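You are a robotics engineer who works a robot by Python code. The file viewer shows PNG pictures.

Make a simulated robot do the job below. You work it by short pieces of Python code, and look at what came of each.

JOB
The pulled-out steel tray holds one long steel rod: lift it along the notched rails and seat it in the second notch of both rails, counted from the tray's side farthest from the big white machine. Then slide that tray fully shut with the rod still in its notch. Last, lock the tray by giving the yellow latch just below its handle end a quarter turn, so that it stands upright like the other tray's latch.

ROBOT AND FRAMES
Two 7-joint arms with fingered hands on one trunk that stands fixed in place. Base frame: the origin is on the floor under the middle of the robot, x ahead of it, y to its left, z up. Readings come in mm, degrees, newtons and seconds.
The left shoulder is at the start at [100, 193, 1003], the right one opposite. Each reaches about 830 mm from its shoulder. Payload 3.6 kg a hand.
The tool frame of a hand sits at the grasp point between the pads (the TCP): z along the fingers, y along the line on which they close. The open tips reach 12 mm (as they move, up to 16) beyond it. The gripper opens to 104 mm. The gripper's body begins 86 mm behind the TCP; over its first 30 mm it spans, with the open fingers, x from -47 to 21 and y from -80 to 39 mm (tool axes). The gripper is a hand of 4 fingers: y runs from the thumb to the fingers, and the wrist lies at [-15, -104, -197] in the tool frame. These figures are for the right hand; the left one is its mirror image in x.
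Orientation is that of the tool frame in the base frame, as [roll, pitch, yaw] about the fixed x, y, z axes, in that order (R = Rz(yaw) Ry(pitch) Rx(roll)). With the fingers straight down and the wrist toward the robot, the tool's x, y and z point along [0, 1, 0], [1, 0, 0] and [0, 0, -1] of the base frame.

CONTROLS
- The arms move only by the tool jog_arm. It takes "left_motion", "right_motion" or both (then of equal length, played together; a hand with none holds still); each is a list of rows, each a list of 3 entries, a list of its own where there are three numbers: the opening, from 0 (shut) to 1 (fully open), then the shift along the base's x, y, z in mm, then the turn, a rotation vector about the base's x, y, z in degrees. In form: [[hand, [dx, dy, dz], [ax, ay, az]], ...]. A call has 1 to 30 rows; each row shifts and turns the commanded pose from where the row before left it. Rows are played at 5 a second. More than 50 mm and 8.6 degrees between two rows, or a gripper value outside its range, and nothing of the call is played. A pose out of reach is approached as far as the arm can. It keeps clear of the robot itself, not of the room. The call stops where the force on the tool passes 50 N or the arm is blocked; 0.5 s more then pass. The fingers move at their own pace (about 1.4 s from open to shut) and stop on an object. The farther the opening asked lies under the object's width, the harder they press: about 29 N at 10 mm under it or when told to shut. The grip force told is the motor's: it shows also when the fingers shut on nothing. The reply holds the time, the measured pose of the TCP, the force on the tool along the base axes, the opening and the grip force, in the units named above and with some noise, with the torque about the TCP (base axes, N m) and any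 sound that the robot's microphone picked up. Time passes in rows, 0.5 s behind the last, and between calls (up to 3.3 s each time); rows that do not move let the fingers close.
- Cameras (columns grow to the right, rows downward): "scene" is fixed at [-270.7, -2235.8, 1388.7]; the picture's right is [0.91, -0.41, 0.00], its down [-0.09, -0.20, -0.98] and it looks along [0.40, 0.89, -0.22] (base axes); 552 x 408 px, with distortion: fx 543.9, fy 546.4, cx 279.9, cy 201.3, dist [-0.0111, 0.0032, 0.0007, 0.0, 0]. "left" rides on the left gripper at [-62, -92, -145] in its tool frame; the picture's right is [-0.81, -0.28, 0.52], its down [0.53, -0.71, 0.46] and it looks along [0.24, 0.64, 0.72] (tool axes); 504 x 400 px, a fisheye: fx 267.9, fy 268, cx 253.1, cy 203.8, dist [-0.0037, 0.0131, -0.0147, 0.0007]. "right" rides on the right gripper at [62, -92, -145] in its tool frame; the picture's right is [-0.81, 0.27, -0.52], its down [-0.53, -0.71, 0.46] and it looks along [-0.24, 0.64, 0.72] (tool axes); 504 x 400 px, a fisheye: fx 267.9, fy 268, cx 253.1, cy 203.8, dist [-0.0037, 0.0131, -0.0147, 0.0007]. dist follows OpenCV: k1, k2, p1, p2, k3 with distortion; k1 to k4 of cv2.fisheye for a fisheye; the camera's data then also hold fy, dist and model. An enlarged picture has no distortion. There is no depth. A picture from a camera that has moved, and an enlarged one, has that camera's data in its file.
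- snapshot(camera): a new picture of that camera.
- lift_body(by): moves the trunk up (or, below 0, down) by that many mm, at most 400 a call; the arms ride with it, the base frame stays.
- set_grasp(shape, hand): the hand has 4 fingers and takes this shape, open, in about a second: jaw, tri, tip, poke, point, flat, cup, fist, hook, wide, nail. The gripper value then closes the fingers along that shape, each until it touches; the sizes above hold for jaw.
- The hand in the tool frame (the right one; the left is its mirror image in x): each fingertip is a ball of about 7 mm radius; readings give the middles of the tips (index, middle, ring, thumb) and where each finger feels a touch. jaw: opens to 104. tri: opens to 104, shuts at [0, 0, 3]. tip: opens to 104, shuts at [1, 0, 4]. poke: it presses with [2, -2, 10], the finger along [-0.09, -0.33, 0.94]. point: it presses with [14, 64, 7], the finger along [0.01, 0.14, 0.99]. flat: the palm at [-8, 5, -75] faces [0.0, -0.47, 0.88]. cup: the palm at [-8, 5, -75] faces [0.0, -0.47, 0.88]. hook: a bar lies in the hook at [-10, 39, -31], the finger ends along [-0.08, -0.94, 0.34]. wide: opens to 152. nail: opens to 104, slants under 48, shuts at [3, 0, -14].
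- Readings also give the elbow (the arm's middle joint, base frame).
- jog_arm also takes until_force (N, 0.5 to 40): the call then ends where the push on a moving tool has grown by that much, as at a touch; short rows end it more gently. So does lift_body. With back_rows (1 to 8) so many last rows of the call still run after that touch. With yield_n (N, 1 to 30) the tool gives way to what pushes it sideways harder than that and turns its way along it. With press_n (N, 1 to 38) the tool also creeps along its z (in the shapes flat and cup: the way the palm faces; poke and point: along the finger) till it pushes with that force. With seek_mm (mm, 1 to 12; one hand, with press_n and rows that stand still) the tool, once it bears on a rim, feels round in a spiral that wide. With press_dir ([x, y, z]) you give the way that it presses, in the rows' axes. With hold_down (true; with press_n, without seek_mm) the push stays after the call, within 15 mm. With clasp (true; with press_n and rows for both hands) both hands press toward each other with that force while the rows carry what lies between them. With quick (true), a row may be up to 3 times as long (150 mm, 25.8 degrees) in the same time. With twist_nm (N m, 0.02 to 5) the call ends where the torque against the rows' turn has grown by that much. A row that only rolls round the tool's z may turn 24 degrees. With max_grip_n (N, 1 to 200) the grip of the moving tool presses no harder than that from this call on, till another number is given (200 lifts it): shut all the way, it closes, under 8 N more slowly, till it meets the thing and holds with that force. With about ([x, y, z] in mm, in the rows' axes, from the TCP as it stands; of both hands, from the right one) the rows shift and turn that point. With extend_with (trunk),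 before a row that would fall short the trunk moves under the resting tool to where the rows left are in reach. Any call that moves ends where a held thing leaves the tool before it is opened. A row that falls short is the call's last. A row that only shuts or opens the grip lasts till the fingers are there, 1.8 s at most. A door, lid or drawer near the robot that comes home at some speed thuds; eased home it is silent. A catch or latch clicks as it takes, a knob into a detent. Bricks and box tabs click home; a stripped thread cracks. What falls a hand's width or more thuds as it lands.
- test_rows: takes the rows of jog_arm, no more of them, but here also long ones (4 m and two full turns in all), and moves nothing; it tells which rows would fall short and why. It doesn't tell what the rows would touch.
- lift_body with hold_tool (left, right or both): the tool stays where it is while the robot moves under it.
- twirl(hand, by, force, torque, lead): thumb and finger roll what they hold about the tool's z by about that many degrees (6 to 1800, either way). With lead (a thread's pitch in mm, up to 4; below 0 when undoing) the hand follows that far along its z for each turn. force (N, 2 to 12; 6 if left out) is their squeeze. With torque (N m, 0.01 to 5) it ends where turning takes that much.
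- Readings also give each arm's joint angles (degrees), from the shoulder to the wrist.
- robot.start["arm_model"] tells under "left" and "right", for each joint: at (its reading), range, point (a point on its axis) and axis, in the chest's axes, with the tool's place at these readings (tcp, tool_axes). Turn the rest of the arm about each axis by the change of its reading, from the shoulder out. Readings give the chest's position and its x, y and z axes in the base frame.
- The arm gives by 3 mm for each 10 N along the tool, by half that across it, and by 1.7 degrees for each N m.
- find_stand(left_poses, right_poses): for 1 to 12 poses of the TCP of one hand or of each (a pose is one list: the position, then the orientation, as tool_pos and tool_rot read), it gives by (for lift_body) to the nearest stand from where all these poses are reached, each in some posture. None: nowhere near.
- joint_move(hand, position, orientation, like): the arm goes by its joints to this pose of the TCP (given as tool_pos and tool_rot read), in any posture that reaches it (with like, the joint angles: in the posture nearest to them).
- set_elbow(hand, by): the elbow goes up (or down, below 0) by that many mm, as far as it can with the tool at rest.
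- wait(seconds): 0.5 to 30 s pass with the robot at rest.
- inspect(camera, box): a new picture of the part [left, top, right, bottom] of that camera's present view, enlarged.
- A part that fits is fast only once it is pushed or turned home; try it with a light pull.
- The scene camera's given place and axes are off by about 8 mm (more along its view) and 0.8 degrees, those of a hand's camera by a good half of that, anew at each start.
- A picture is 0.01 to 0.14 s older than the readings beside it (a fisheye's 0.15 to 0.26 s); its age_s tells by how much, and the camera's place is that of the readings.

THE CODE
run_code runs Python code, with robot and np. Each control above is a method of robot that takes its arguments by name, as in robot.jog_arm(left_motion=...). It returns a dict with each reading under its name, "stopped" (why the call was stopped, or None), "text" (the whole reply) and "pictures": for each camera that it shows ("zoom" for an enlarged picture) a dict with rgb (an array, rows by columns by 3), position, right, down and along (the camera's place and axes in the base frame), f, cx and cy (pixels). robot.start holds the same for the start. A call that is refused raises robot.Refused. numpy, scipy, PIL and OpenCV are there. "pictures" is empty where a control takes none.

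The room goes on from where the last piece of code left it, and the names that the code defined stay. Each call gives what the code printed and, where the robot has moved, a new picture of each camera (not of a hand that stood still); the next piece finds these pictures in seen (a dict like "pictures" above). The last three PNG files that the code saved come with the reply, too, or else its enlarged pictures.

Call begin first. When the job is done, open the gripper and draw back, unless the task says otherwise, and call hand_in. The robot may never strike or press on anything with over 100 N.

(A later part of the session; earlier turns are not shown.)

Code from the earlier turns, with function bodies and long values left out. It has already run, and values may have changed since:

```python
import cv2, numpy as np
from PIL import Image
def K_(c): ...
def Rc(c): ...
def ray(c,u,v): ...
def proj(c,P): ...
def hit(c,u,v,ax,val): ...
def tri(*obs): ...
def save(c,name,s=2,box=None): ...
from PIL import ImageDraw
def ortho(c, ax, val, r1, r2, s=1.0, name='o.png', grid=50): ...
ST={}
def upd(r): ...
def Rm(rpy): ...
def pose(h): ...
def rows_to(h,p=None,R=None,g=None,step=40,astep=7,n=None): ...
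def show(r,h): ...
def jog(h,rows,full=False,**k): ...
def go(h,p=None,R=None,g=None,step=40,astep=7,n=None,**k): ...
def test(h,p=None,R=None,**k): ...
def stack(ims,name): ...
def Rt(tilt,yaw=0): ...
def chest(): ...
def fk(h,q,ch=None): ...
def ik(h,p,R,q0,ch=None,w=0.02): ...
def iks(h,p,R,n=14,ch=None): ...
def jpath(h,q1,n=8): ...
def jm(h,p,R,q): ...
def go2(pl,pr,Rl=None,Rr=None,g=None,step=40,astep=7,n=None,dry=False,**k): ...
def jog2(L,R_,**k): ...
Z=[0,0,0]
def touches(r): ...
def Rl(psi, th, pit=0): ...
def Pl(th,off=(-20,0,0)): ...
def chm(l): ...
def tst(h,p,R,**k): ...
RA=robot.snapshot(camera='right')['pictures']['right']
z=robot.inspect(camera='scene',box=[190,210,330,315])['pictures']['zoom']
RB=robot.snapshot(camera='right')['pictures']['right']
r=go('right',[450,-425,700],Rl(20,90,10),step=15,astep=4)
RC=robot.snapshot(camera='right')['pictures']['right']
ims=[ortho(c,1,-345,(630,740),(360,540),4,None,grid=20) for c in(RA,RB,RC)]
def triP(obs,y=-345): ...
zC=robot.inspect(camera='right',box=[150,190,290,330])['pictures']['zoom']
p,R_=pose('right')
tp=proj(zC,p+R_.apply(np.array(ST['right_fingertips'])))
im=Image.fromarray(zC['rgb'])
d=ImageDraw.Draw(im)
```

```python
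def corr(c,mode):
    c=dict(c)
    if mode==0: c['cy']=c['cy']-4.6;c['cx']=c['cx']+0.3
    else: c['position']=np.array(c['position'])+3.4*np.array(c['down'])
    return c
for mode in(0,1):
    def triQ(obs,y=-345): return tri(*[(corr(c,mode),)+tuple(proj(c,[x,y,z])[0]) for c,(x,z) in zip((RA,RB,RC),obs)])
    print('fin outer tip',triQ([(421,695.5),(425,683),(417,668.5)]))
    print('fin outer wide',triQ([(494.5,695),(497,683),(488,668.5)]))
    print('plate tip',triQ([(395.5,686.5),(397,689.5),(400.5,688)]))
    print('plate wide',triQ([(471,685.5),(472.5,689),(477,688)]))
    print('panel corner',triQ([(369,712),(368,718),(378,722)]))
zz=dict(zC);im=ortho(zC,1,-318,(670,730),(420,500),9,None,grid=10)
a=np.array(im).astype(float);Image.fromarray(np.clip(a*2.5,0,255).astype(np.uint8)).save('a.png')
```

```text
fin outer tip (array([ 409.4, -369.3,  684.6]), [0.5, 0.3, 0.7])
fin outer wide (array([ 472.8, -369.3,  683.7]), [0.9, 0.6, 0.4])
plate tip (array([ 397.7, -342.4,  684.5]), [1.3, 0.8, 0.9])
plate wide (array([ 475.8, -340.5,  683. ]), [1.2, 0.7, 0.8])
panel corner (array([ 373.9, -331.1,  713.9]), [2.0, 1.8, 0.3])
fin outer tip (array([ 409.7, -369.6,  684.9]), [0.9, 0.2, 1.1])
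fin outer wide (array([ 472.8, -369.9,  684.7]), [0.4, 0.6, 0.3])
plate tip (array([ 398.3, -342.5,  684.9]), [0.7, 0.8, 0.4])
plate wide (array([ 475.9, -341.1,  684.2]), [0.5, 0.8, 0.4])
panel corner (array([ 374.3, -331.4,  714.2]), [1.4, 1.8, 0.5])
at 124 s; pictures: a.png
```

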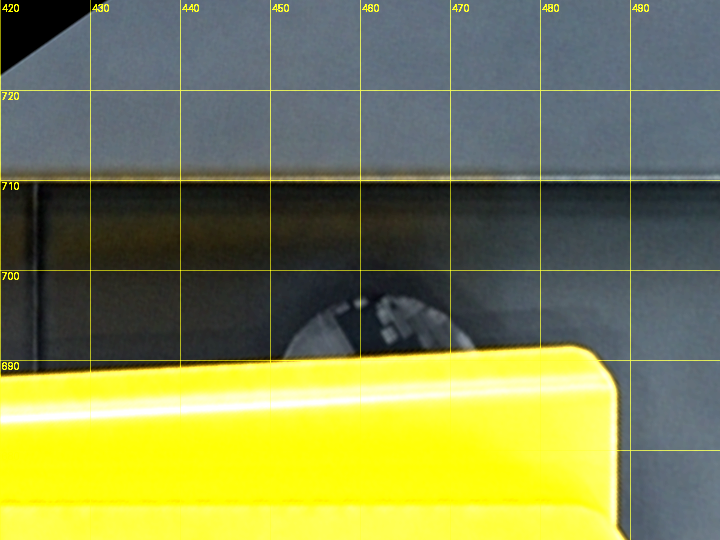

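```python
piv=np.array([458.5,-357.5,684.5]);PSI,PIT=15,6
r=go('right',[432,-410,686],Rl(22,0,PIT),g=0.38,step=10,astep=5)
tst('right',[432,-385,684.5],Rl(PSI,0,PIT));tst('right',[432,-357.5,684.5],Rl(PSI,0,PIT))
r=go('right',[432,-388,684.5],Rl(PSI,0,PIT),step=5,astep=2,until_force=5)
z=robot.inspect(camera='right',box=[150,180,300,330])['pictures']['zoom']
print(ST['right_fingertips'])
```

```text
right stop: None pos [433.0, -409.1, 687.4] rot [95.9, -0.1, 158.0] F [-0.2, 0.5, 0.2] T [0.01, 0.01, 0.04] w 39.5 gf 0.1 elb [174.3, -494.6, 787.9] q [56.8, 80.1, -51.7, 65.5, 33.1, 109.5, 54.2]
    every row is in reach
    every row is in reach
right stop: None pos [431.7, -388.3, 685.0] rot [96.1, 0.2, 165.0] F [-0.2, -0.3, -0.3] T [0.03, -0.01, 0.03] w 39.5 gf 0.1 elb [182.5, -492.3, 776.3] q [60.6, 77.2, -50.8, 65.1, 26.7, 110.5, 58.3]
[[5.8, 26.8, 3.9], [-10.6, 26.9, 3.4], [-27.3, 27.9, -0.1], [-0.3, -27.4, 2.7]]
at 129 s; pictures: scene, right, 195_zoom.png
```

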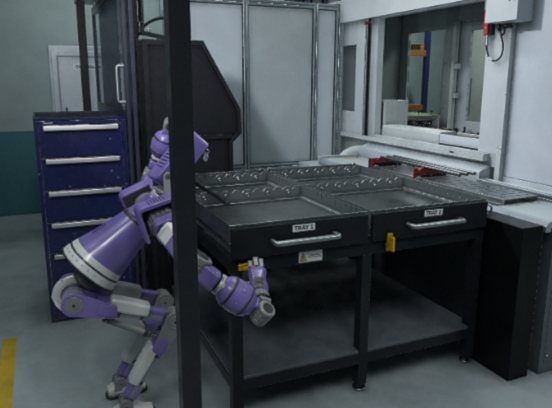

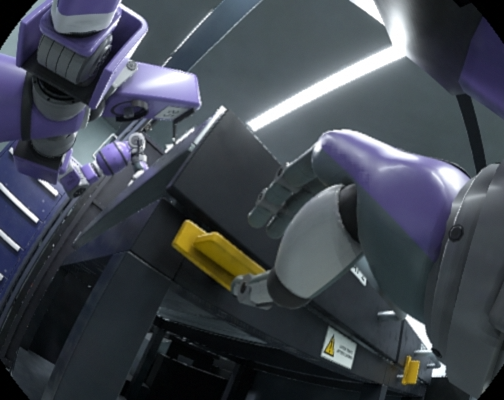

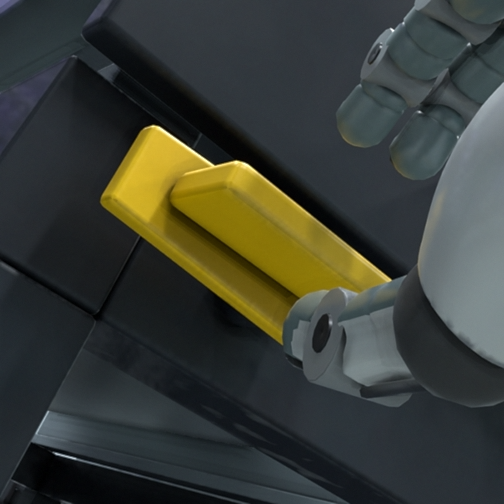

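```python
r=go('right',[432,-357.5,684.5],Rl(PSI,0,PIT),step=3,until_force=4)
if not r['stopped']:
    r=jog('right',[[0.2,Z,Z],[0.1,Z,Z],[0,Z,Z]]+[[0,Z,Z]]*3)
    p,R_=pose('right');print(r['right_mean force'],r['right_fingertips']);print(p+R_.apply(np.array(r['right_fingertips'])))
z=robot.inspect(camera='right',box=[170,180,320,330])['pictures']['zoom']
z=robot.inspect(camera='scene',box=[220,235,290,290])['pictures']['zoom']
```

```text
right stop: None pos [431.4, -358.3, 685.4] rot [96.1, 0.2, 165.0] F [0.0, -0.5, 0.3] T [0.02, -0.02, 0.0] w 39.5 gf 0.0 elb [177.4, -495.3, 784.6] q [58.3, 79.4, -50.9, 73.9, 27.1, 105.3, 53.3]
right stop: None pos [432.5, -358.5, 686.4] rot [95.8, 0.0, 165.0] F [3.1, -0.5, 3.3] T [0.06, -0.06, 0.01] w 8.0 gf 29.0 elb [176.5, -496.0, 779.9] q [58.4, 79.2, -50.9, 73.8, 27.3, 105.3, 53.6]
   right_touch: [[7.5, 5.7, 4.2], [-11.2, 5.2, 2.9], [-26.9, 4.2, 0.9], [0.4, -4.1, 1.0]]
[0.2, 0.23, 0.78] [[5.5, 10.1, 4.0], [-10.6, 10.2, 2.9], [-27.6, 8.8, 0.3], [1.9, -8.4, 0.6]]
[[ 428.5 -352.2  696. ]
 [ 443.8 -357.5  696.3]
 [ 459.5 -364.5  695.1]
 [ 430.6 -358.3  678. ]]
at 135 s; pictures: scene, right, 199_zoom.png, 200_zoom.png
```

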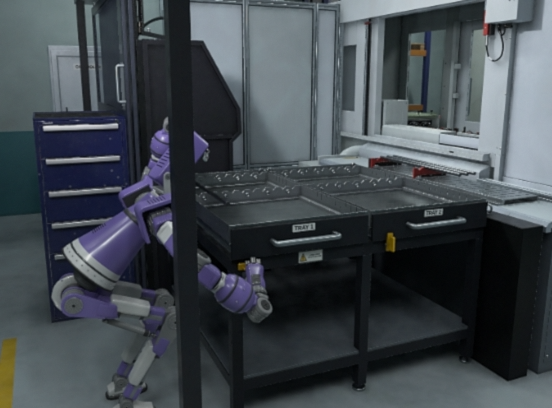

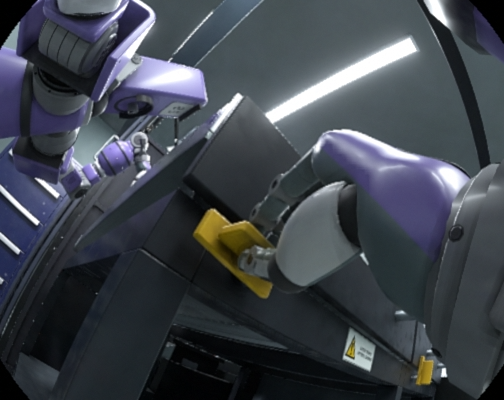

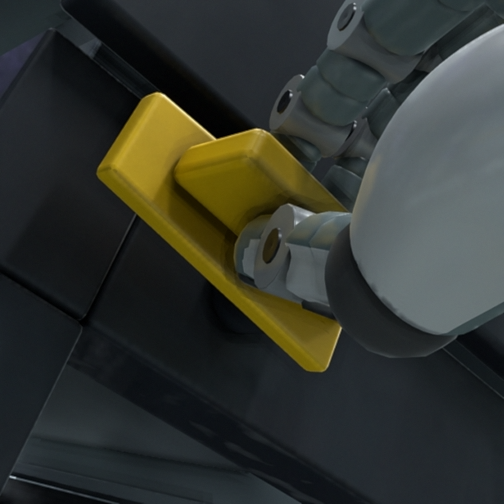

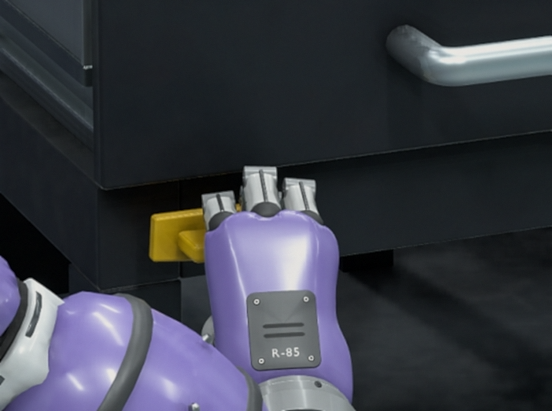

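```python
piv=np.array([458.5,-357.5,685.5])
def turn(deg,step=2.5,**k):
    p,_=pose('right');n=int(np.ceil(abs(deg)/step))
    ab=(piv-p);ab[1]=0
    r=jog('right',[[0,Z,[0,deg/n,0]]]*n+[[0,Z,Z]]*2,about=ab.tolist(),**k)
    p,R_=pose('right');F=np.array(r.get('right_mean force',r['right_ft_force']))
    print('hand angle',(R_*Rl(PSI,0,PIT).inv()).as_rotvec(degrees=True),'F',F,'pivot torque',round(r['right_wrist_torque'][1]+np.cross(p-piv,F)[1]/1000,2),r['right_fingertips'])
    return r
r=turn(30,twist_nm=1.0,until_force=15)
z=robot.inspect(camera='right',box=[170,180,320,330])['pictures']['zoom']
ortho(corr(z,1),1,-342,(630,770),(380,540),4,'a.png',grid=20)
```

```text
right stop: None pos [435.2, -359.1, 698.0] rot [104.4, -28.7, 162.9] F [0.0, -2.9, 2.8] T [0.03, -0.16, -0.03] w 7.5 gf 29.4 elb [160.1, -504.9, 848.4] q [53.8, 91.8, -53.8, 85.8, 34.7, 90.3, 72.3]
   right_touch: [[5.8, 5.4, 4.4], [-11.5, 5.7, 2.4], [-26.8, 5.0, 0.2], [1.7, -5.1, 1.1]]
hand angle [ 0.  29.8  0.1] F [-0.8 -2.5  3.8] pivot torque -0.08 [[6.2, 9.9, 2.8], [-10.6, 10.2, 2.9], [-27.3, 9.7, -0.5], [1.5, -9.1, 1.4]]
at 138 s; pictures: scene, right, a.png
```

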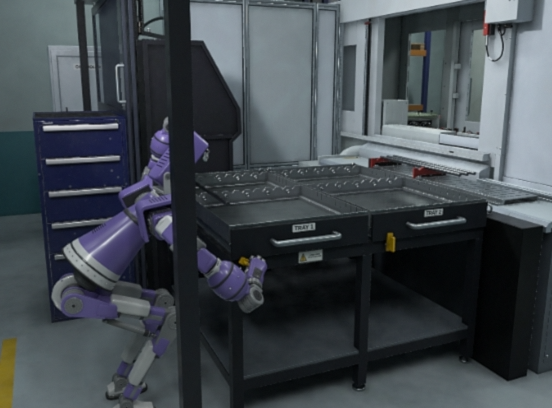

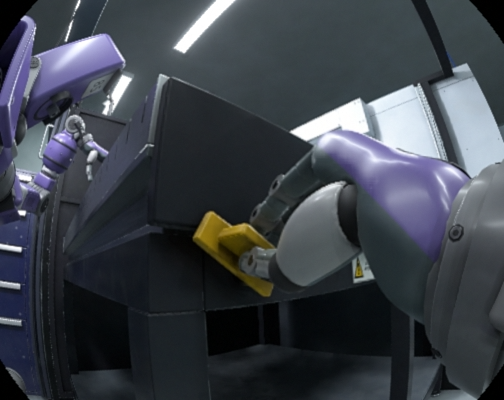

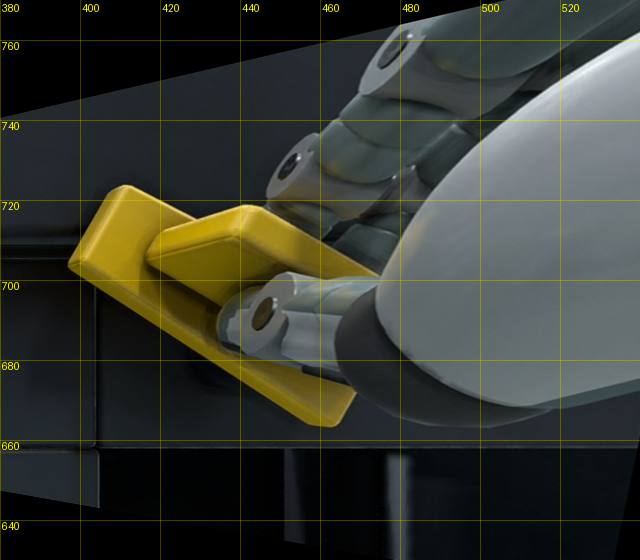

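```python
r=turn(30,twist_nm=0.8,until_force=15)
if not r['stopped']: r=turn(24,step=2,twist_nm=0.8,until_force=15)
if not r['stopped']: r=turn(6,step=1,twist_nm=0.5,until_force=12)
z=robot.inspect(camera='right',box=[170,180,320,330])['pictures']['zoom']
ortho(corr(z,1),1,-342,(630,770),(380,540),4,'a.png',grid=20)
z=robot.inspect(camera='scene',box=[220,235,290,290])['pictures']['zoom'];save(z,'b.png',1)
```

```text
right stop: None pos [444.3, -358.9, 707.6] rot [119.9, -56.7, 152.0] F [-0.2, -2.8, 0.8] T [-0.03, -0.11, -0.04] w 7.2 gf 29.0 elb [151.6, -504.6, 898.4] q [55.5, 101.5, -55.3, 93.4, 33.7, 75.2, 98.6]
   right_touch: [[6.0, 4.4, 4.8], [-10.8, 4.5, 2.5], [-27.0, 4.1, 0.3], [0.4, -5.6, 1.1]]
hand angle [ 0.1 59.9  0. ] F [ 0.2 -2.3  2.2] pivot torque -0.07 [[6.4, 8.6, 3.3], [-10.6, 10.2, 2.9], [-27.3, 9.7, -0.5], [-0.3, -9.3, 2.4]]
right stop: None pos [454.6, -358.7, 709.6] rot [164.8, -73.8, 110.5] F [1.0, -0.3, 0.7] T [0.03, -0.14, -0.05] w 8.0 gf 28.6 elb [158.0, -496.5, 927.5] q [48.7, 106.9, -46.3, 94.9, 26.7, 66.6, 125.1]
   right_touch: [[5.7, 4.3, 4.4], [-11.5, 4.1, 3.3], [-27.9, 5.0, -0.2], [-0.2, -4.9, 0.5]]
hand angle [-0.2 84.2 -0.1] F [ 1.2 -0.6  0.5] pivot torque -0.11 [[6.4, 8.6, 3.3], [-10.6, 10.2, 2.9], [-27.9, 10.0, -0.7], [-0.3, -9.3, 2.4]]
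right stop: None pos [457.1, -358.8, 713.1] rot [-173.4, -75.0, 89.7] F [0.3, -2.4, -3.1] T [-0.05, -0.07, -0.05] w 8.0 gf 28.8 elb [164.2, -494.7, 935.4] q [45.9, 108.1, -43.1, 94.6, 24.5, 65.6, 132.1]
   right_touch: [[5.7, 4.8, 4.5], [-11.0, 5.3, 3.4], [-28.5, 5.8, 0.6], [-0.9, -5.0, 0.7]]
hand angle [-0.2 90.2  0.2] F [ 0.9 -2.5 -3.6] pivot torque -0.05 [[6.4, 8.6, 3.3], [-10.6, 10.2, 2.9], [-27.9, 10.0, -0.7], [-0.3, -9.3, 2.4]]
at 146 s; pictures: scene, right, a.png, b.png
```

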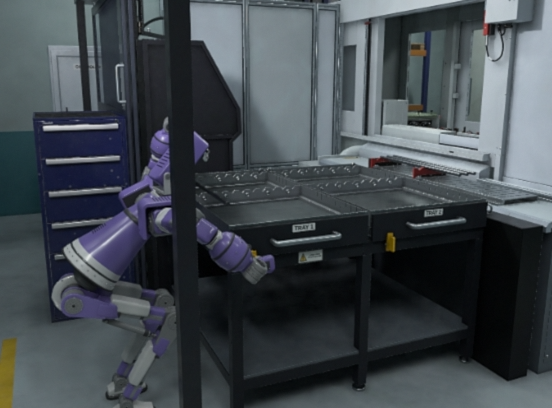

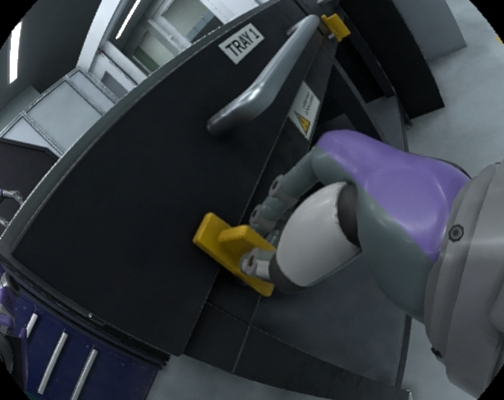

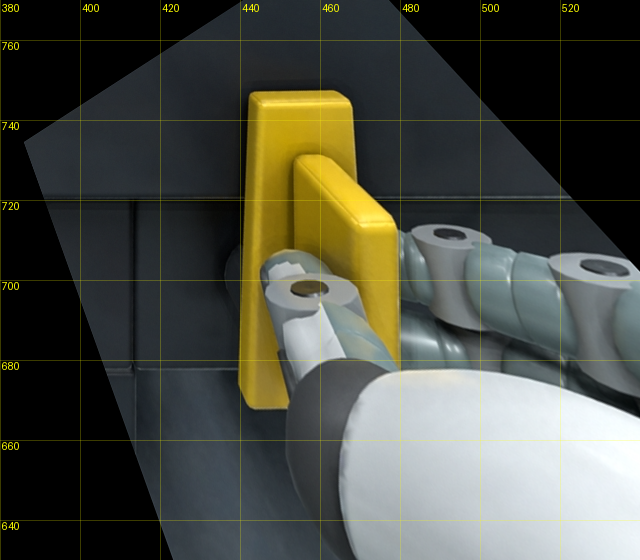

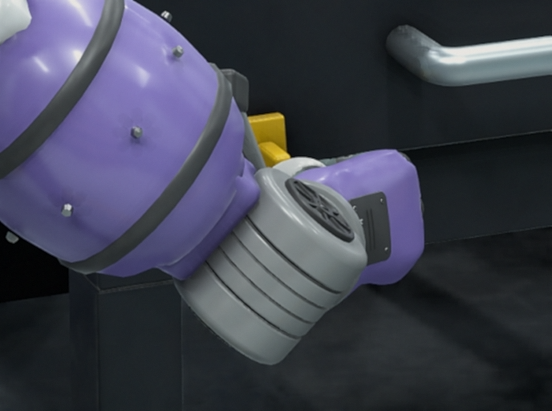

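```python
r=jog('right',[[0.15,Z,Z],[0.25,Z,Z],[0.36,Z,Z],[0.36,Z,Z]])
r=jog('right',[[0.36,[0,-5,0],Z]]*12,until_force=5)
robot.wait(seconds=1.5)
z=robot.inspect(camera='right',box=[130,170,300,340])['pictures']['zoom']
ortho(corr(z,1),1,-342,(630,770),(380,540),5,'a.png',grid=20)
```

```text
right stop: None pos [457.1, -358.8, 713.1] rot [-173.1, -75.0, 89.4] F [-0.7, 0.2, -0.8] T [-0.01, 0.0, 0.03] w 34.8 gf 0.1 elb [162.9, -497.2, 928.9] q [45.8, 108.0, -42.9, 94.5, 24.3, 65.7, 132.3]
right stop: None pos [456.5, -417.5, 712.4] rot [-173.2, -75.0, 89.5] F [0.5, 0.6, 0.0] T [0.02, -0.01, -0.04] w 34.8 gf 0.1 elb [165.5, -500.7, 911.6] q [42.5, 103.6, -38.8, 79.1, 19.8, 76.4, 137.8]
at 152 s; pictures: scene, right, a.png
```

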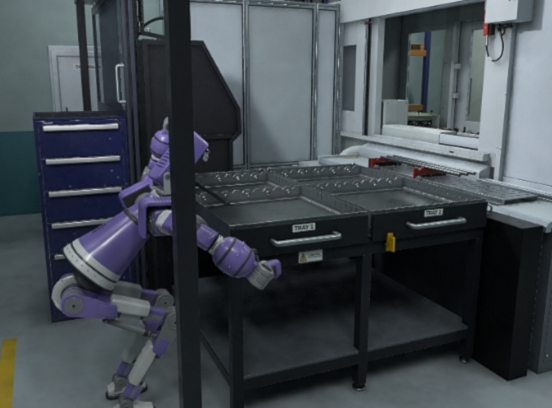

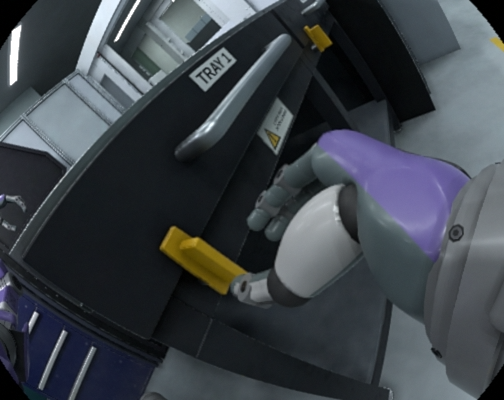

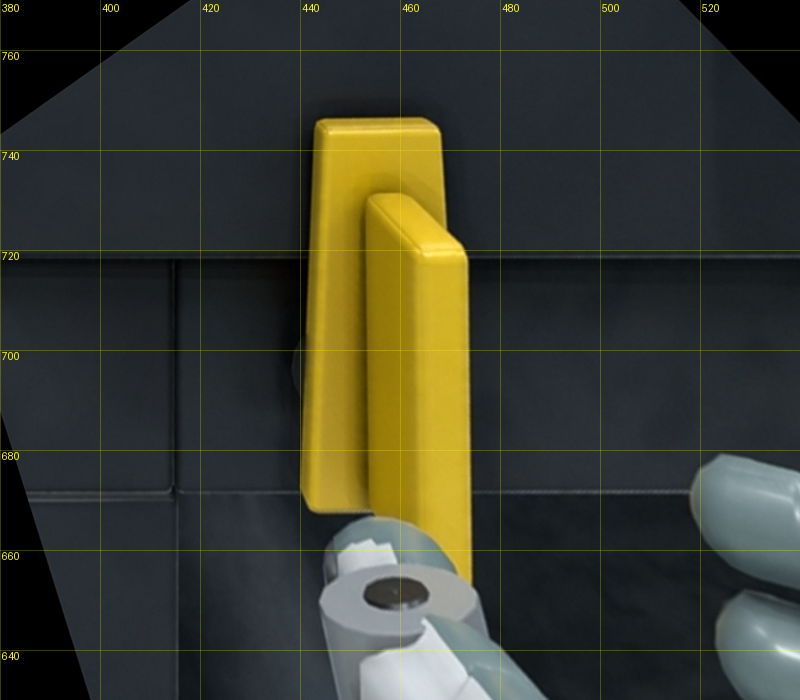

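```python
tst('right',[450,-490,720],Rl(35,90,0))
r=go('right',[450,-490,720],Rl(35,90,0),step=15,astep=4,until_force=8)
r=jog('right',[[1,Z,Z]]*2)
r=upd(robot.lift_body(by=200));show(r,'right');show(r,'left')
r=go('left',[450,560,1100],Rt(5,20),g=1.0,step=25)
robot.wait(seconds=1)
LF=robot.snapshot(camera='left')['pictures']['left']
ortho(LF,2,848,(340,1050),(-100,950),1.1,'a.png')
z=robot.inspect(camera='scene',box=[185,155,425,300])['pictures']['zoom'];save(z,'b.png',2)
z=robot.inspect(camera='scene',box=[185,165,265,225])['pictures']['zoom'];save(z,'c.png',1.5)
```

```text
every row is in reach
right stop: None pos [450.4, -490.1, 719.4] rot [179.6, -55.1, 90.2] F [-0.9, 0.4, 0.0] T [-0.01, -0.02, -0.01] w 34.8 gf 0.1 elb [161.0, -486.6, 958.8] q [45.9, 113.0, -47.1, 75.0, 20.0, 71.9, 128.6]
right stop: None pos [450.4, -490.0, 719.2] rot [179.6, -55.1, 90.2] F [-0.6, -0.4, 0.1] T [0.0, -0.04, -0.02] w 97.8 gf 0.0 elb [161.0, -486.6, 958.8] q [45.9, 113.0, -47.1, 75.0, 20.0, 71.9, 128.7]
right stop: None pos [449.8, -490.7, 919.0] rot [179.5, -55.1, 90.4] F [0.3, -0.7, -0.5] T [0.0, 0.04, -0.03] w 97.8 gf 0.1 elb [133.6, -496.0, 1127.3] q [16.7, 105.3, -19.8, 65.0, 11.0, 70.5, 137.3]
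left stop: None pos [450.2, 399.8, 1199.5] rot [172.0, 0.0, 89.9] F [0.5, -0.3, 0.0] T [-0.03, 0.0, -0.01] w 55.6 gf 0.1 elb [217.9, 472.7, 1116.4] q [133.6, 66.6, -31.8, 95.1, 77.8, -115.2, 18.7]
left stop: None pos [449.9, 558.4, 1099.8] rot [174.7, 0.1, 109.8] F [-0.8, -0.8, -0.8] T [0.0, 0.01, 0.0] w 98.3 gf 0.0 elb [124.7, 499.7, 1084.4] q [118.1, 87.0, -39.2, 88.2, 74.6, -93.9, 14.2]
at 169 s; pictures: scene, right, left, a.png, b.png, c.png
```

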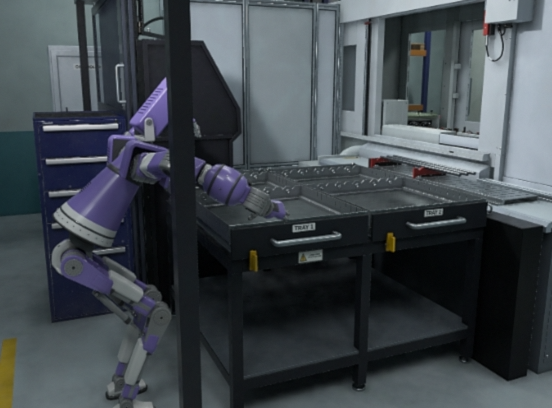

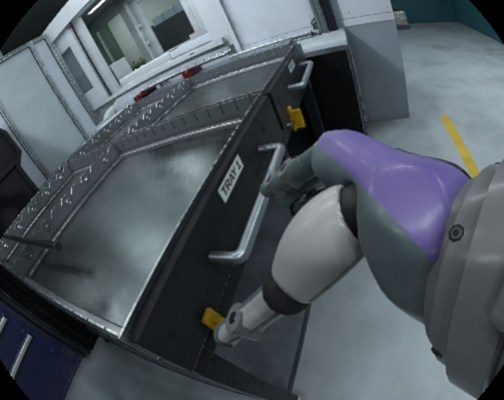

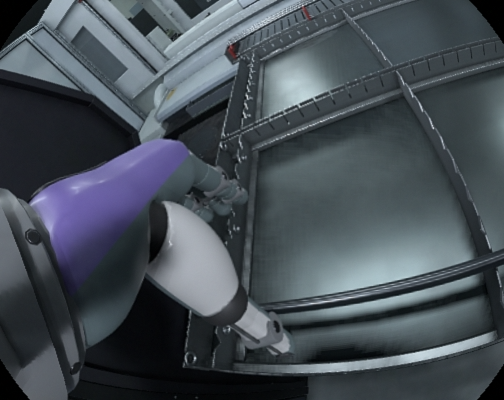

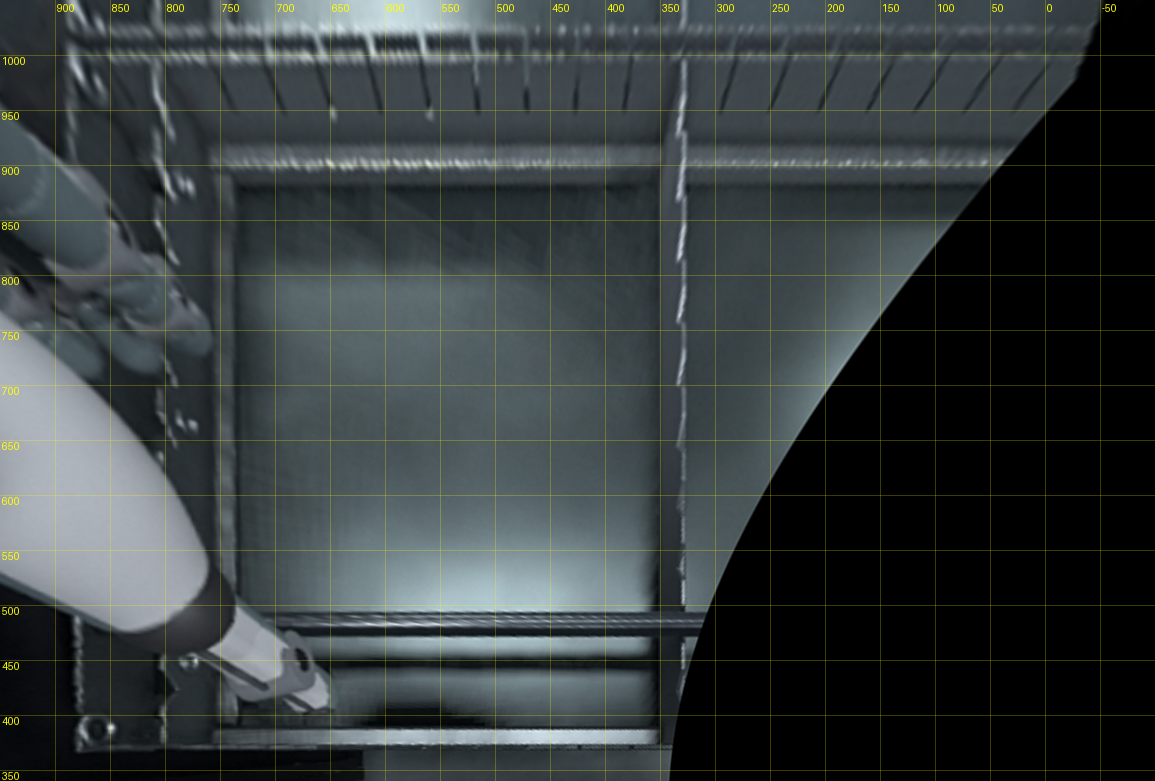

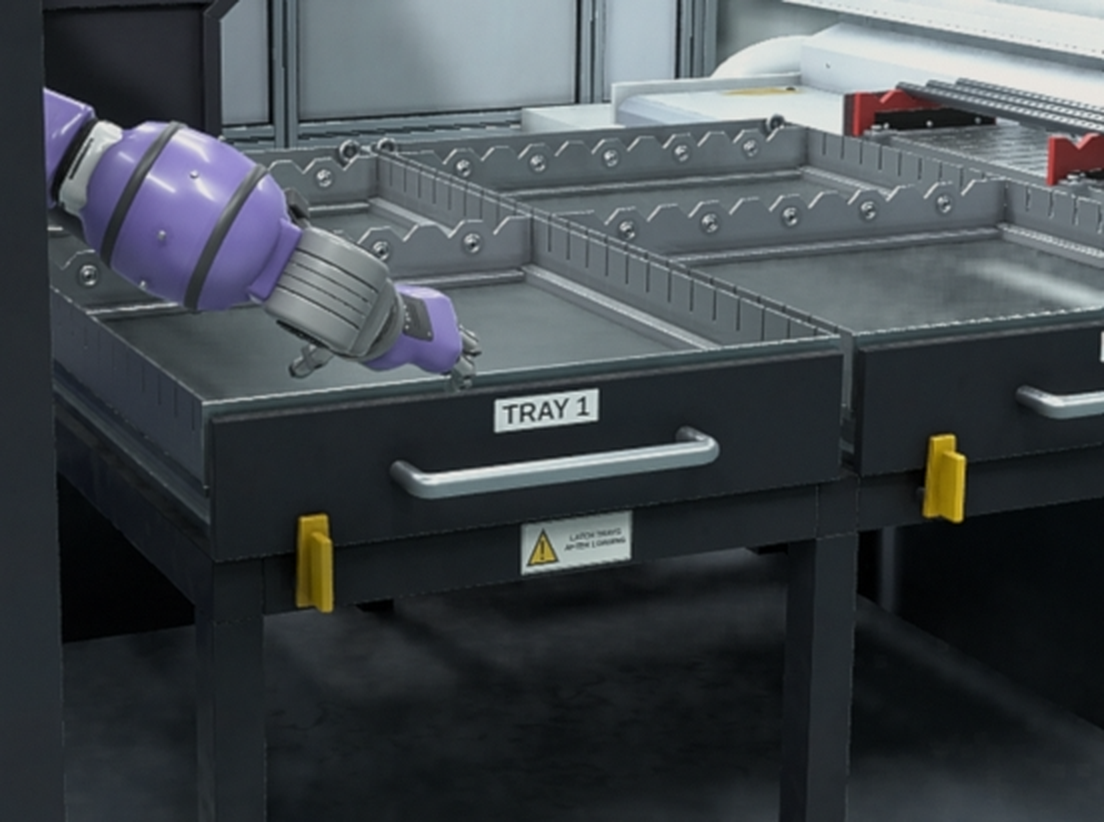

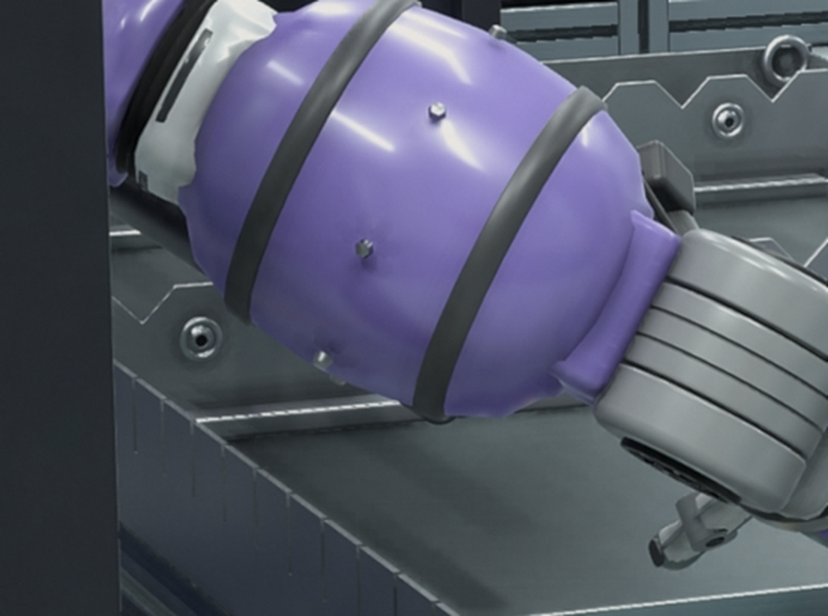

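```python
r=upd(robot.lift_body(by=130));show(r,'right')
r=go('left',[450,600,1080],Rt(5,50),step=25)
robot.wait(seconds=1)
LF=robot.snapshot(camera='left')['pictures']['left']
ortho(LF,2,848,(340,700),(250,950),1.6,'a.png')
z=robot.inspect(camera='scene',box=[185,165,265,225])['pictures']['zoom'];save(z,'c.png',1.5)
```

```text
right stop: None pos [449.7, -489.0, 1047.7] rot [179.6, -55.0, 90.4] F [-0.1, -0.2, -0.1] T [0.04, 0.02, -0.06] w 97.8 gf 0.1 elb [131.3, -493.8, 1252.0] q [-4.7, 106.4, -7.0, 60.9, 11.9, 71.1, 138.8]
left stop: None pos [448.9, 600.1, 1079.9] rot [175.3, 0.2, 140.4] F [-0.1, 1.0, -0.2] T [0.05, -0.01, 0.02] w 98.3 gf 0.1 elb [73.9, 506.3, 1226.2] q [58.5, 97.0, -25.0, 96.2, 62.7, -72.3, 57.0]
at 176 s; pictures: scene, right, left, a.png, c.png
```

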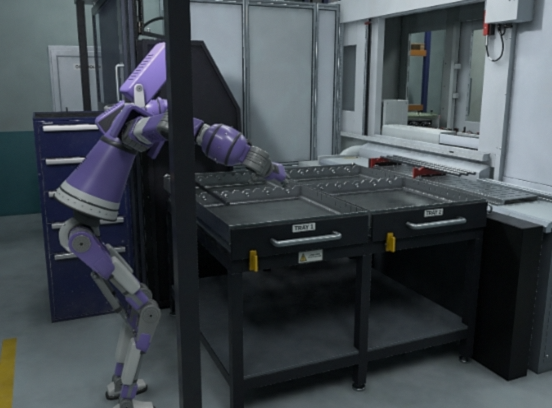

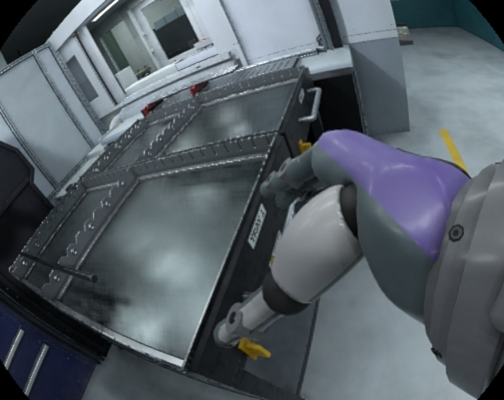

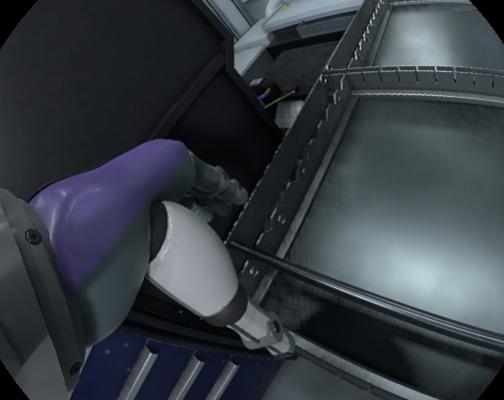

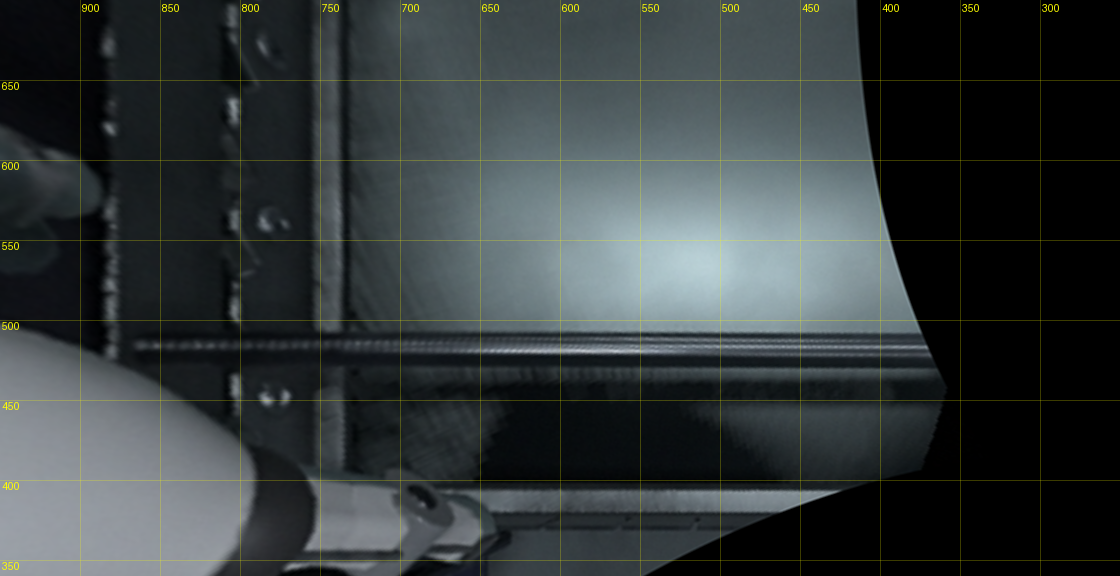

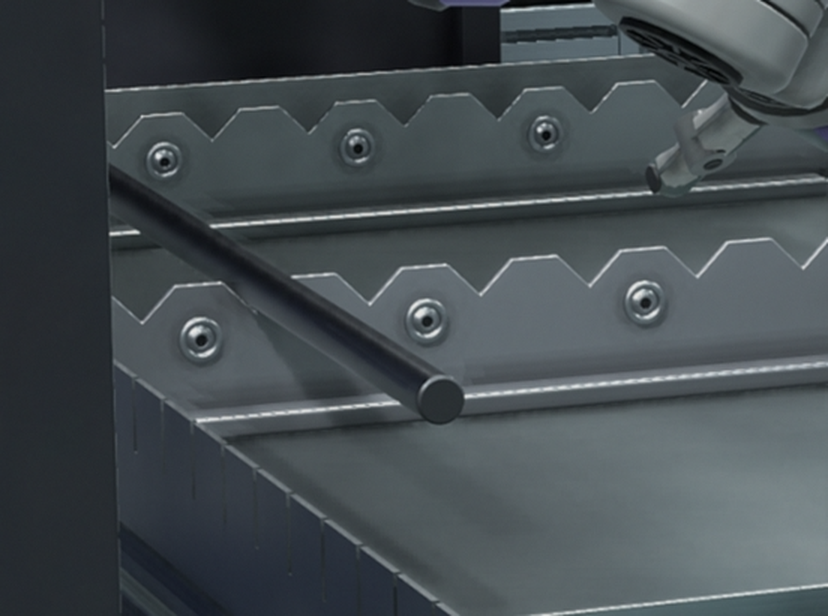

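Request:
hand_in()

```text
Handed in.
```

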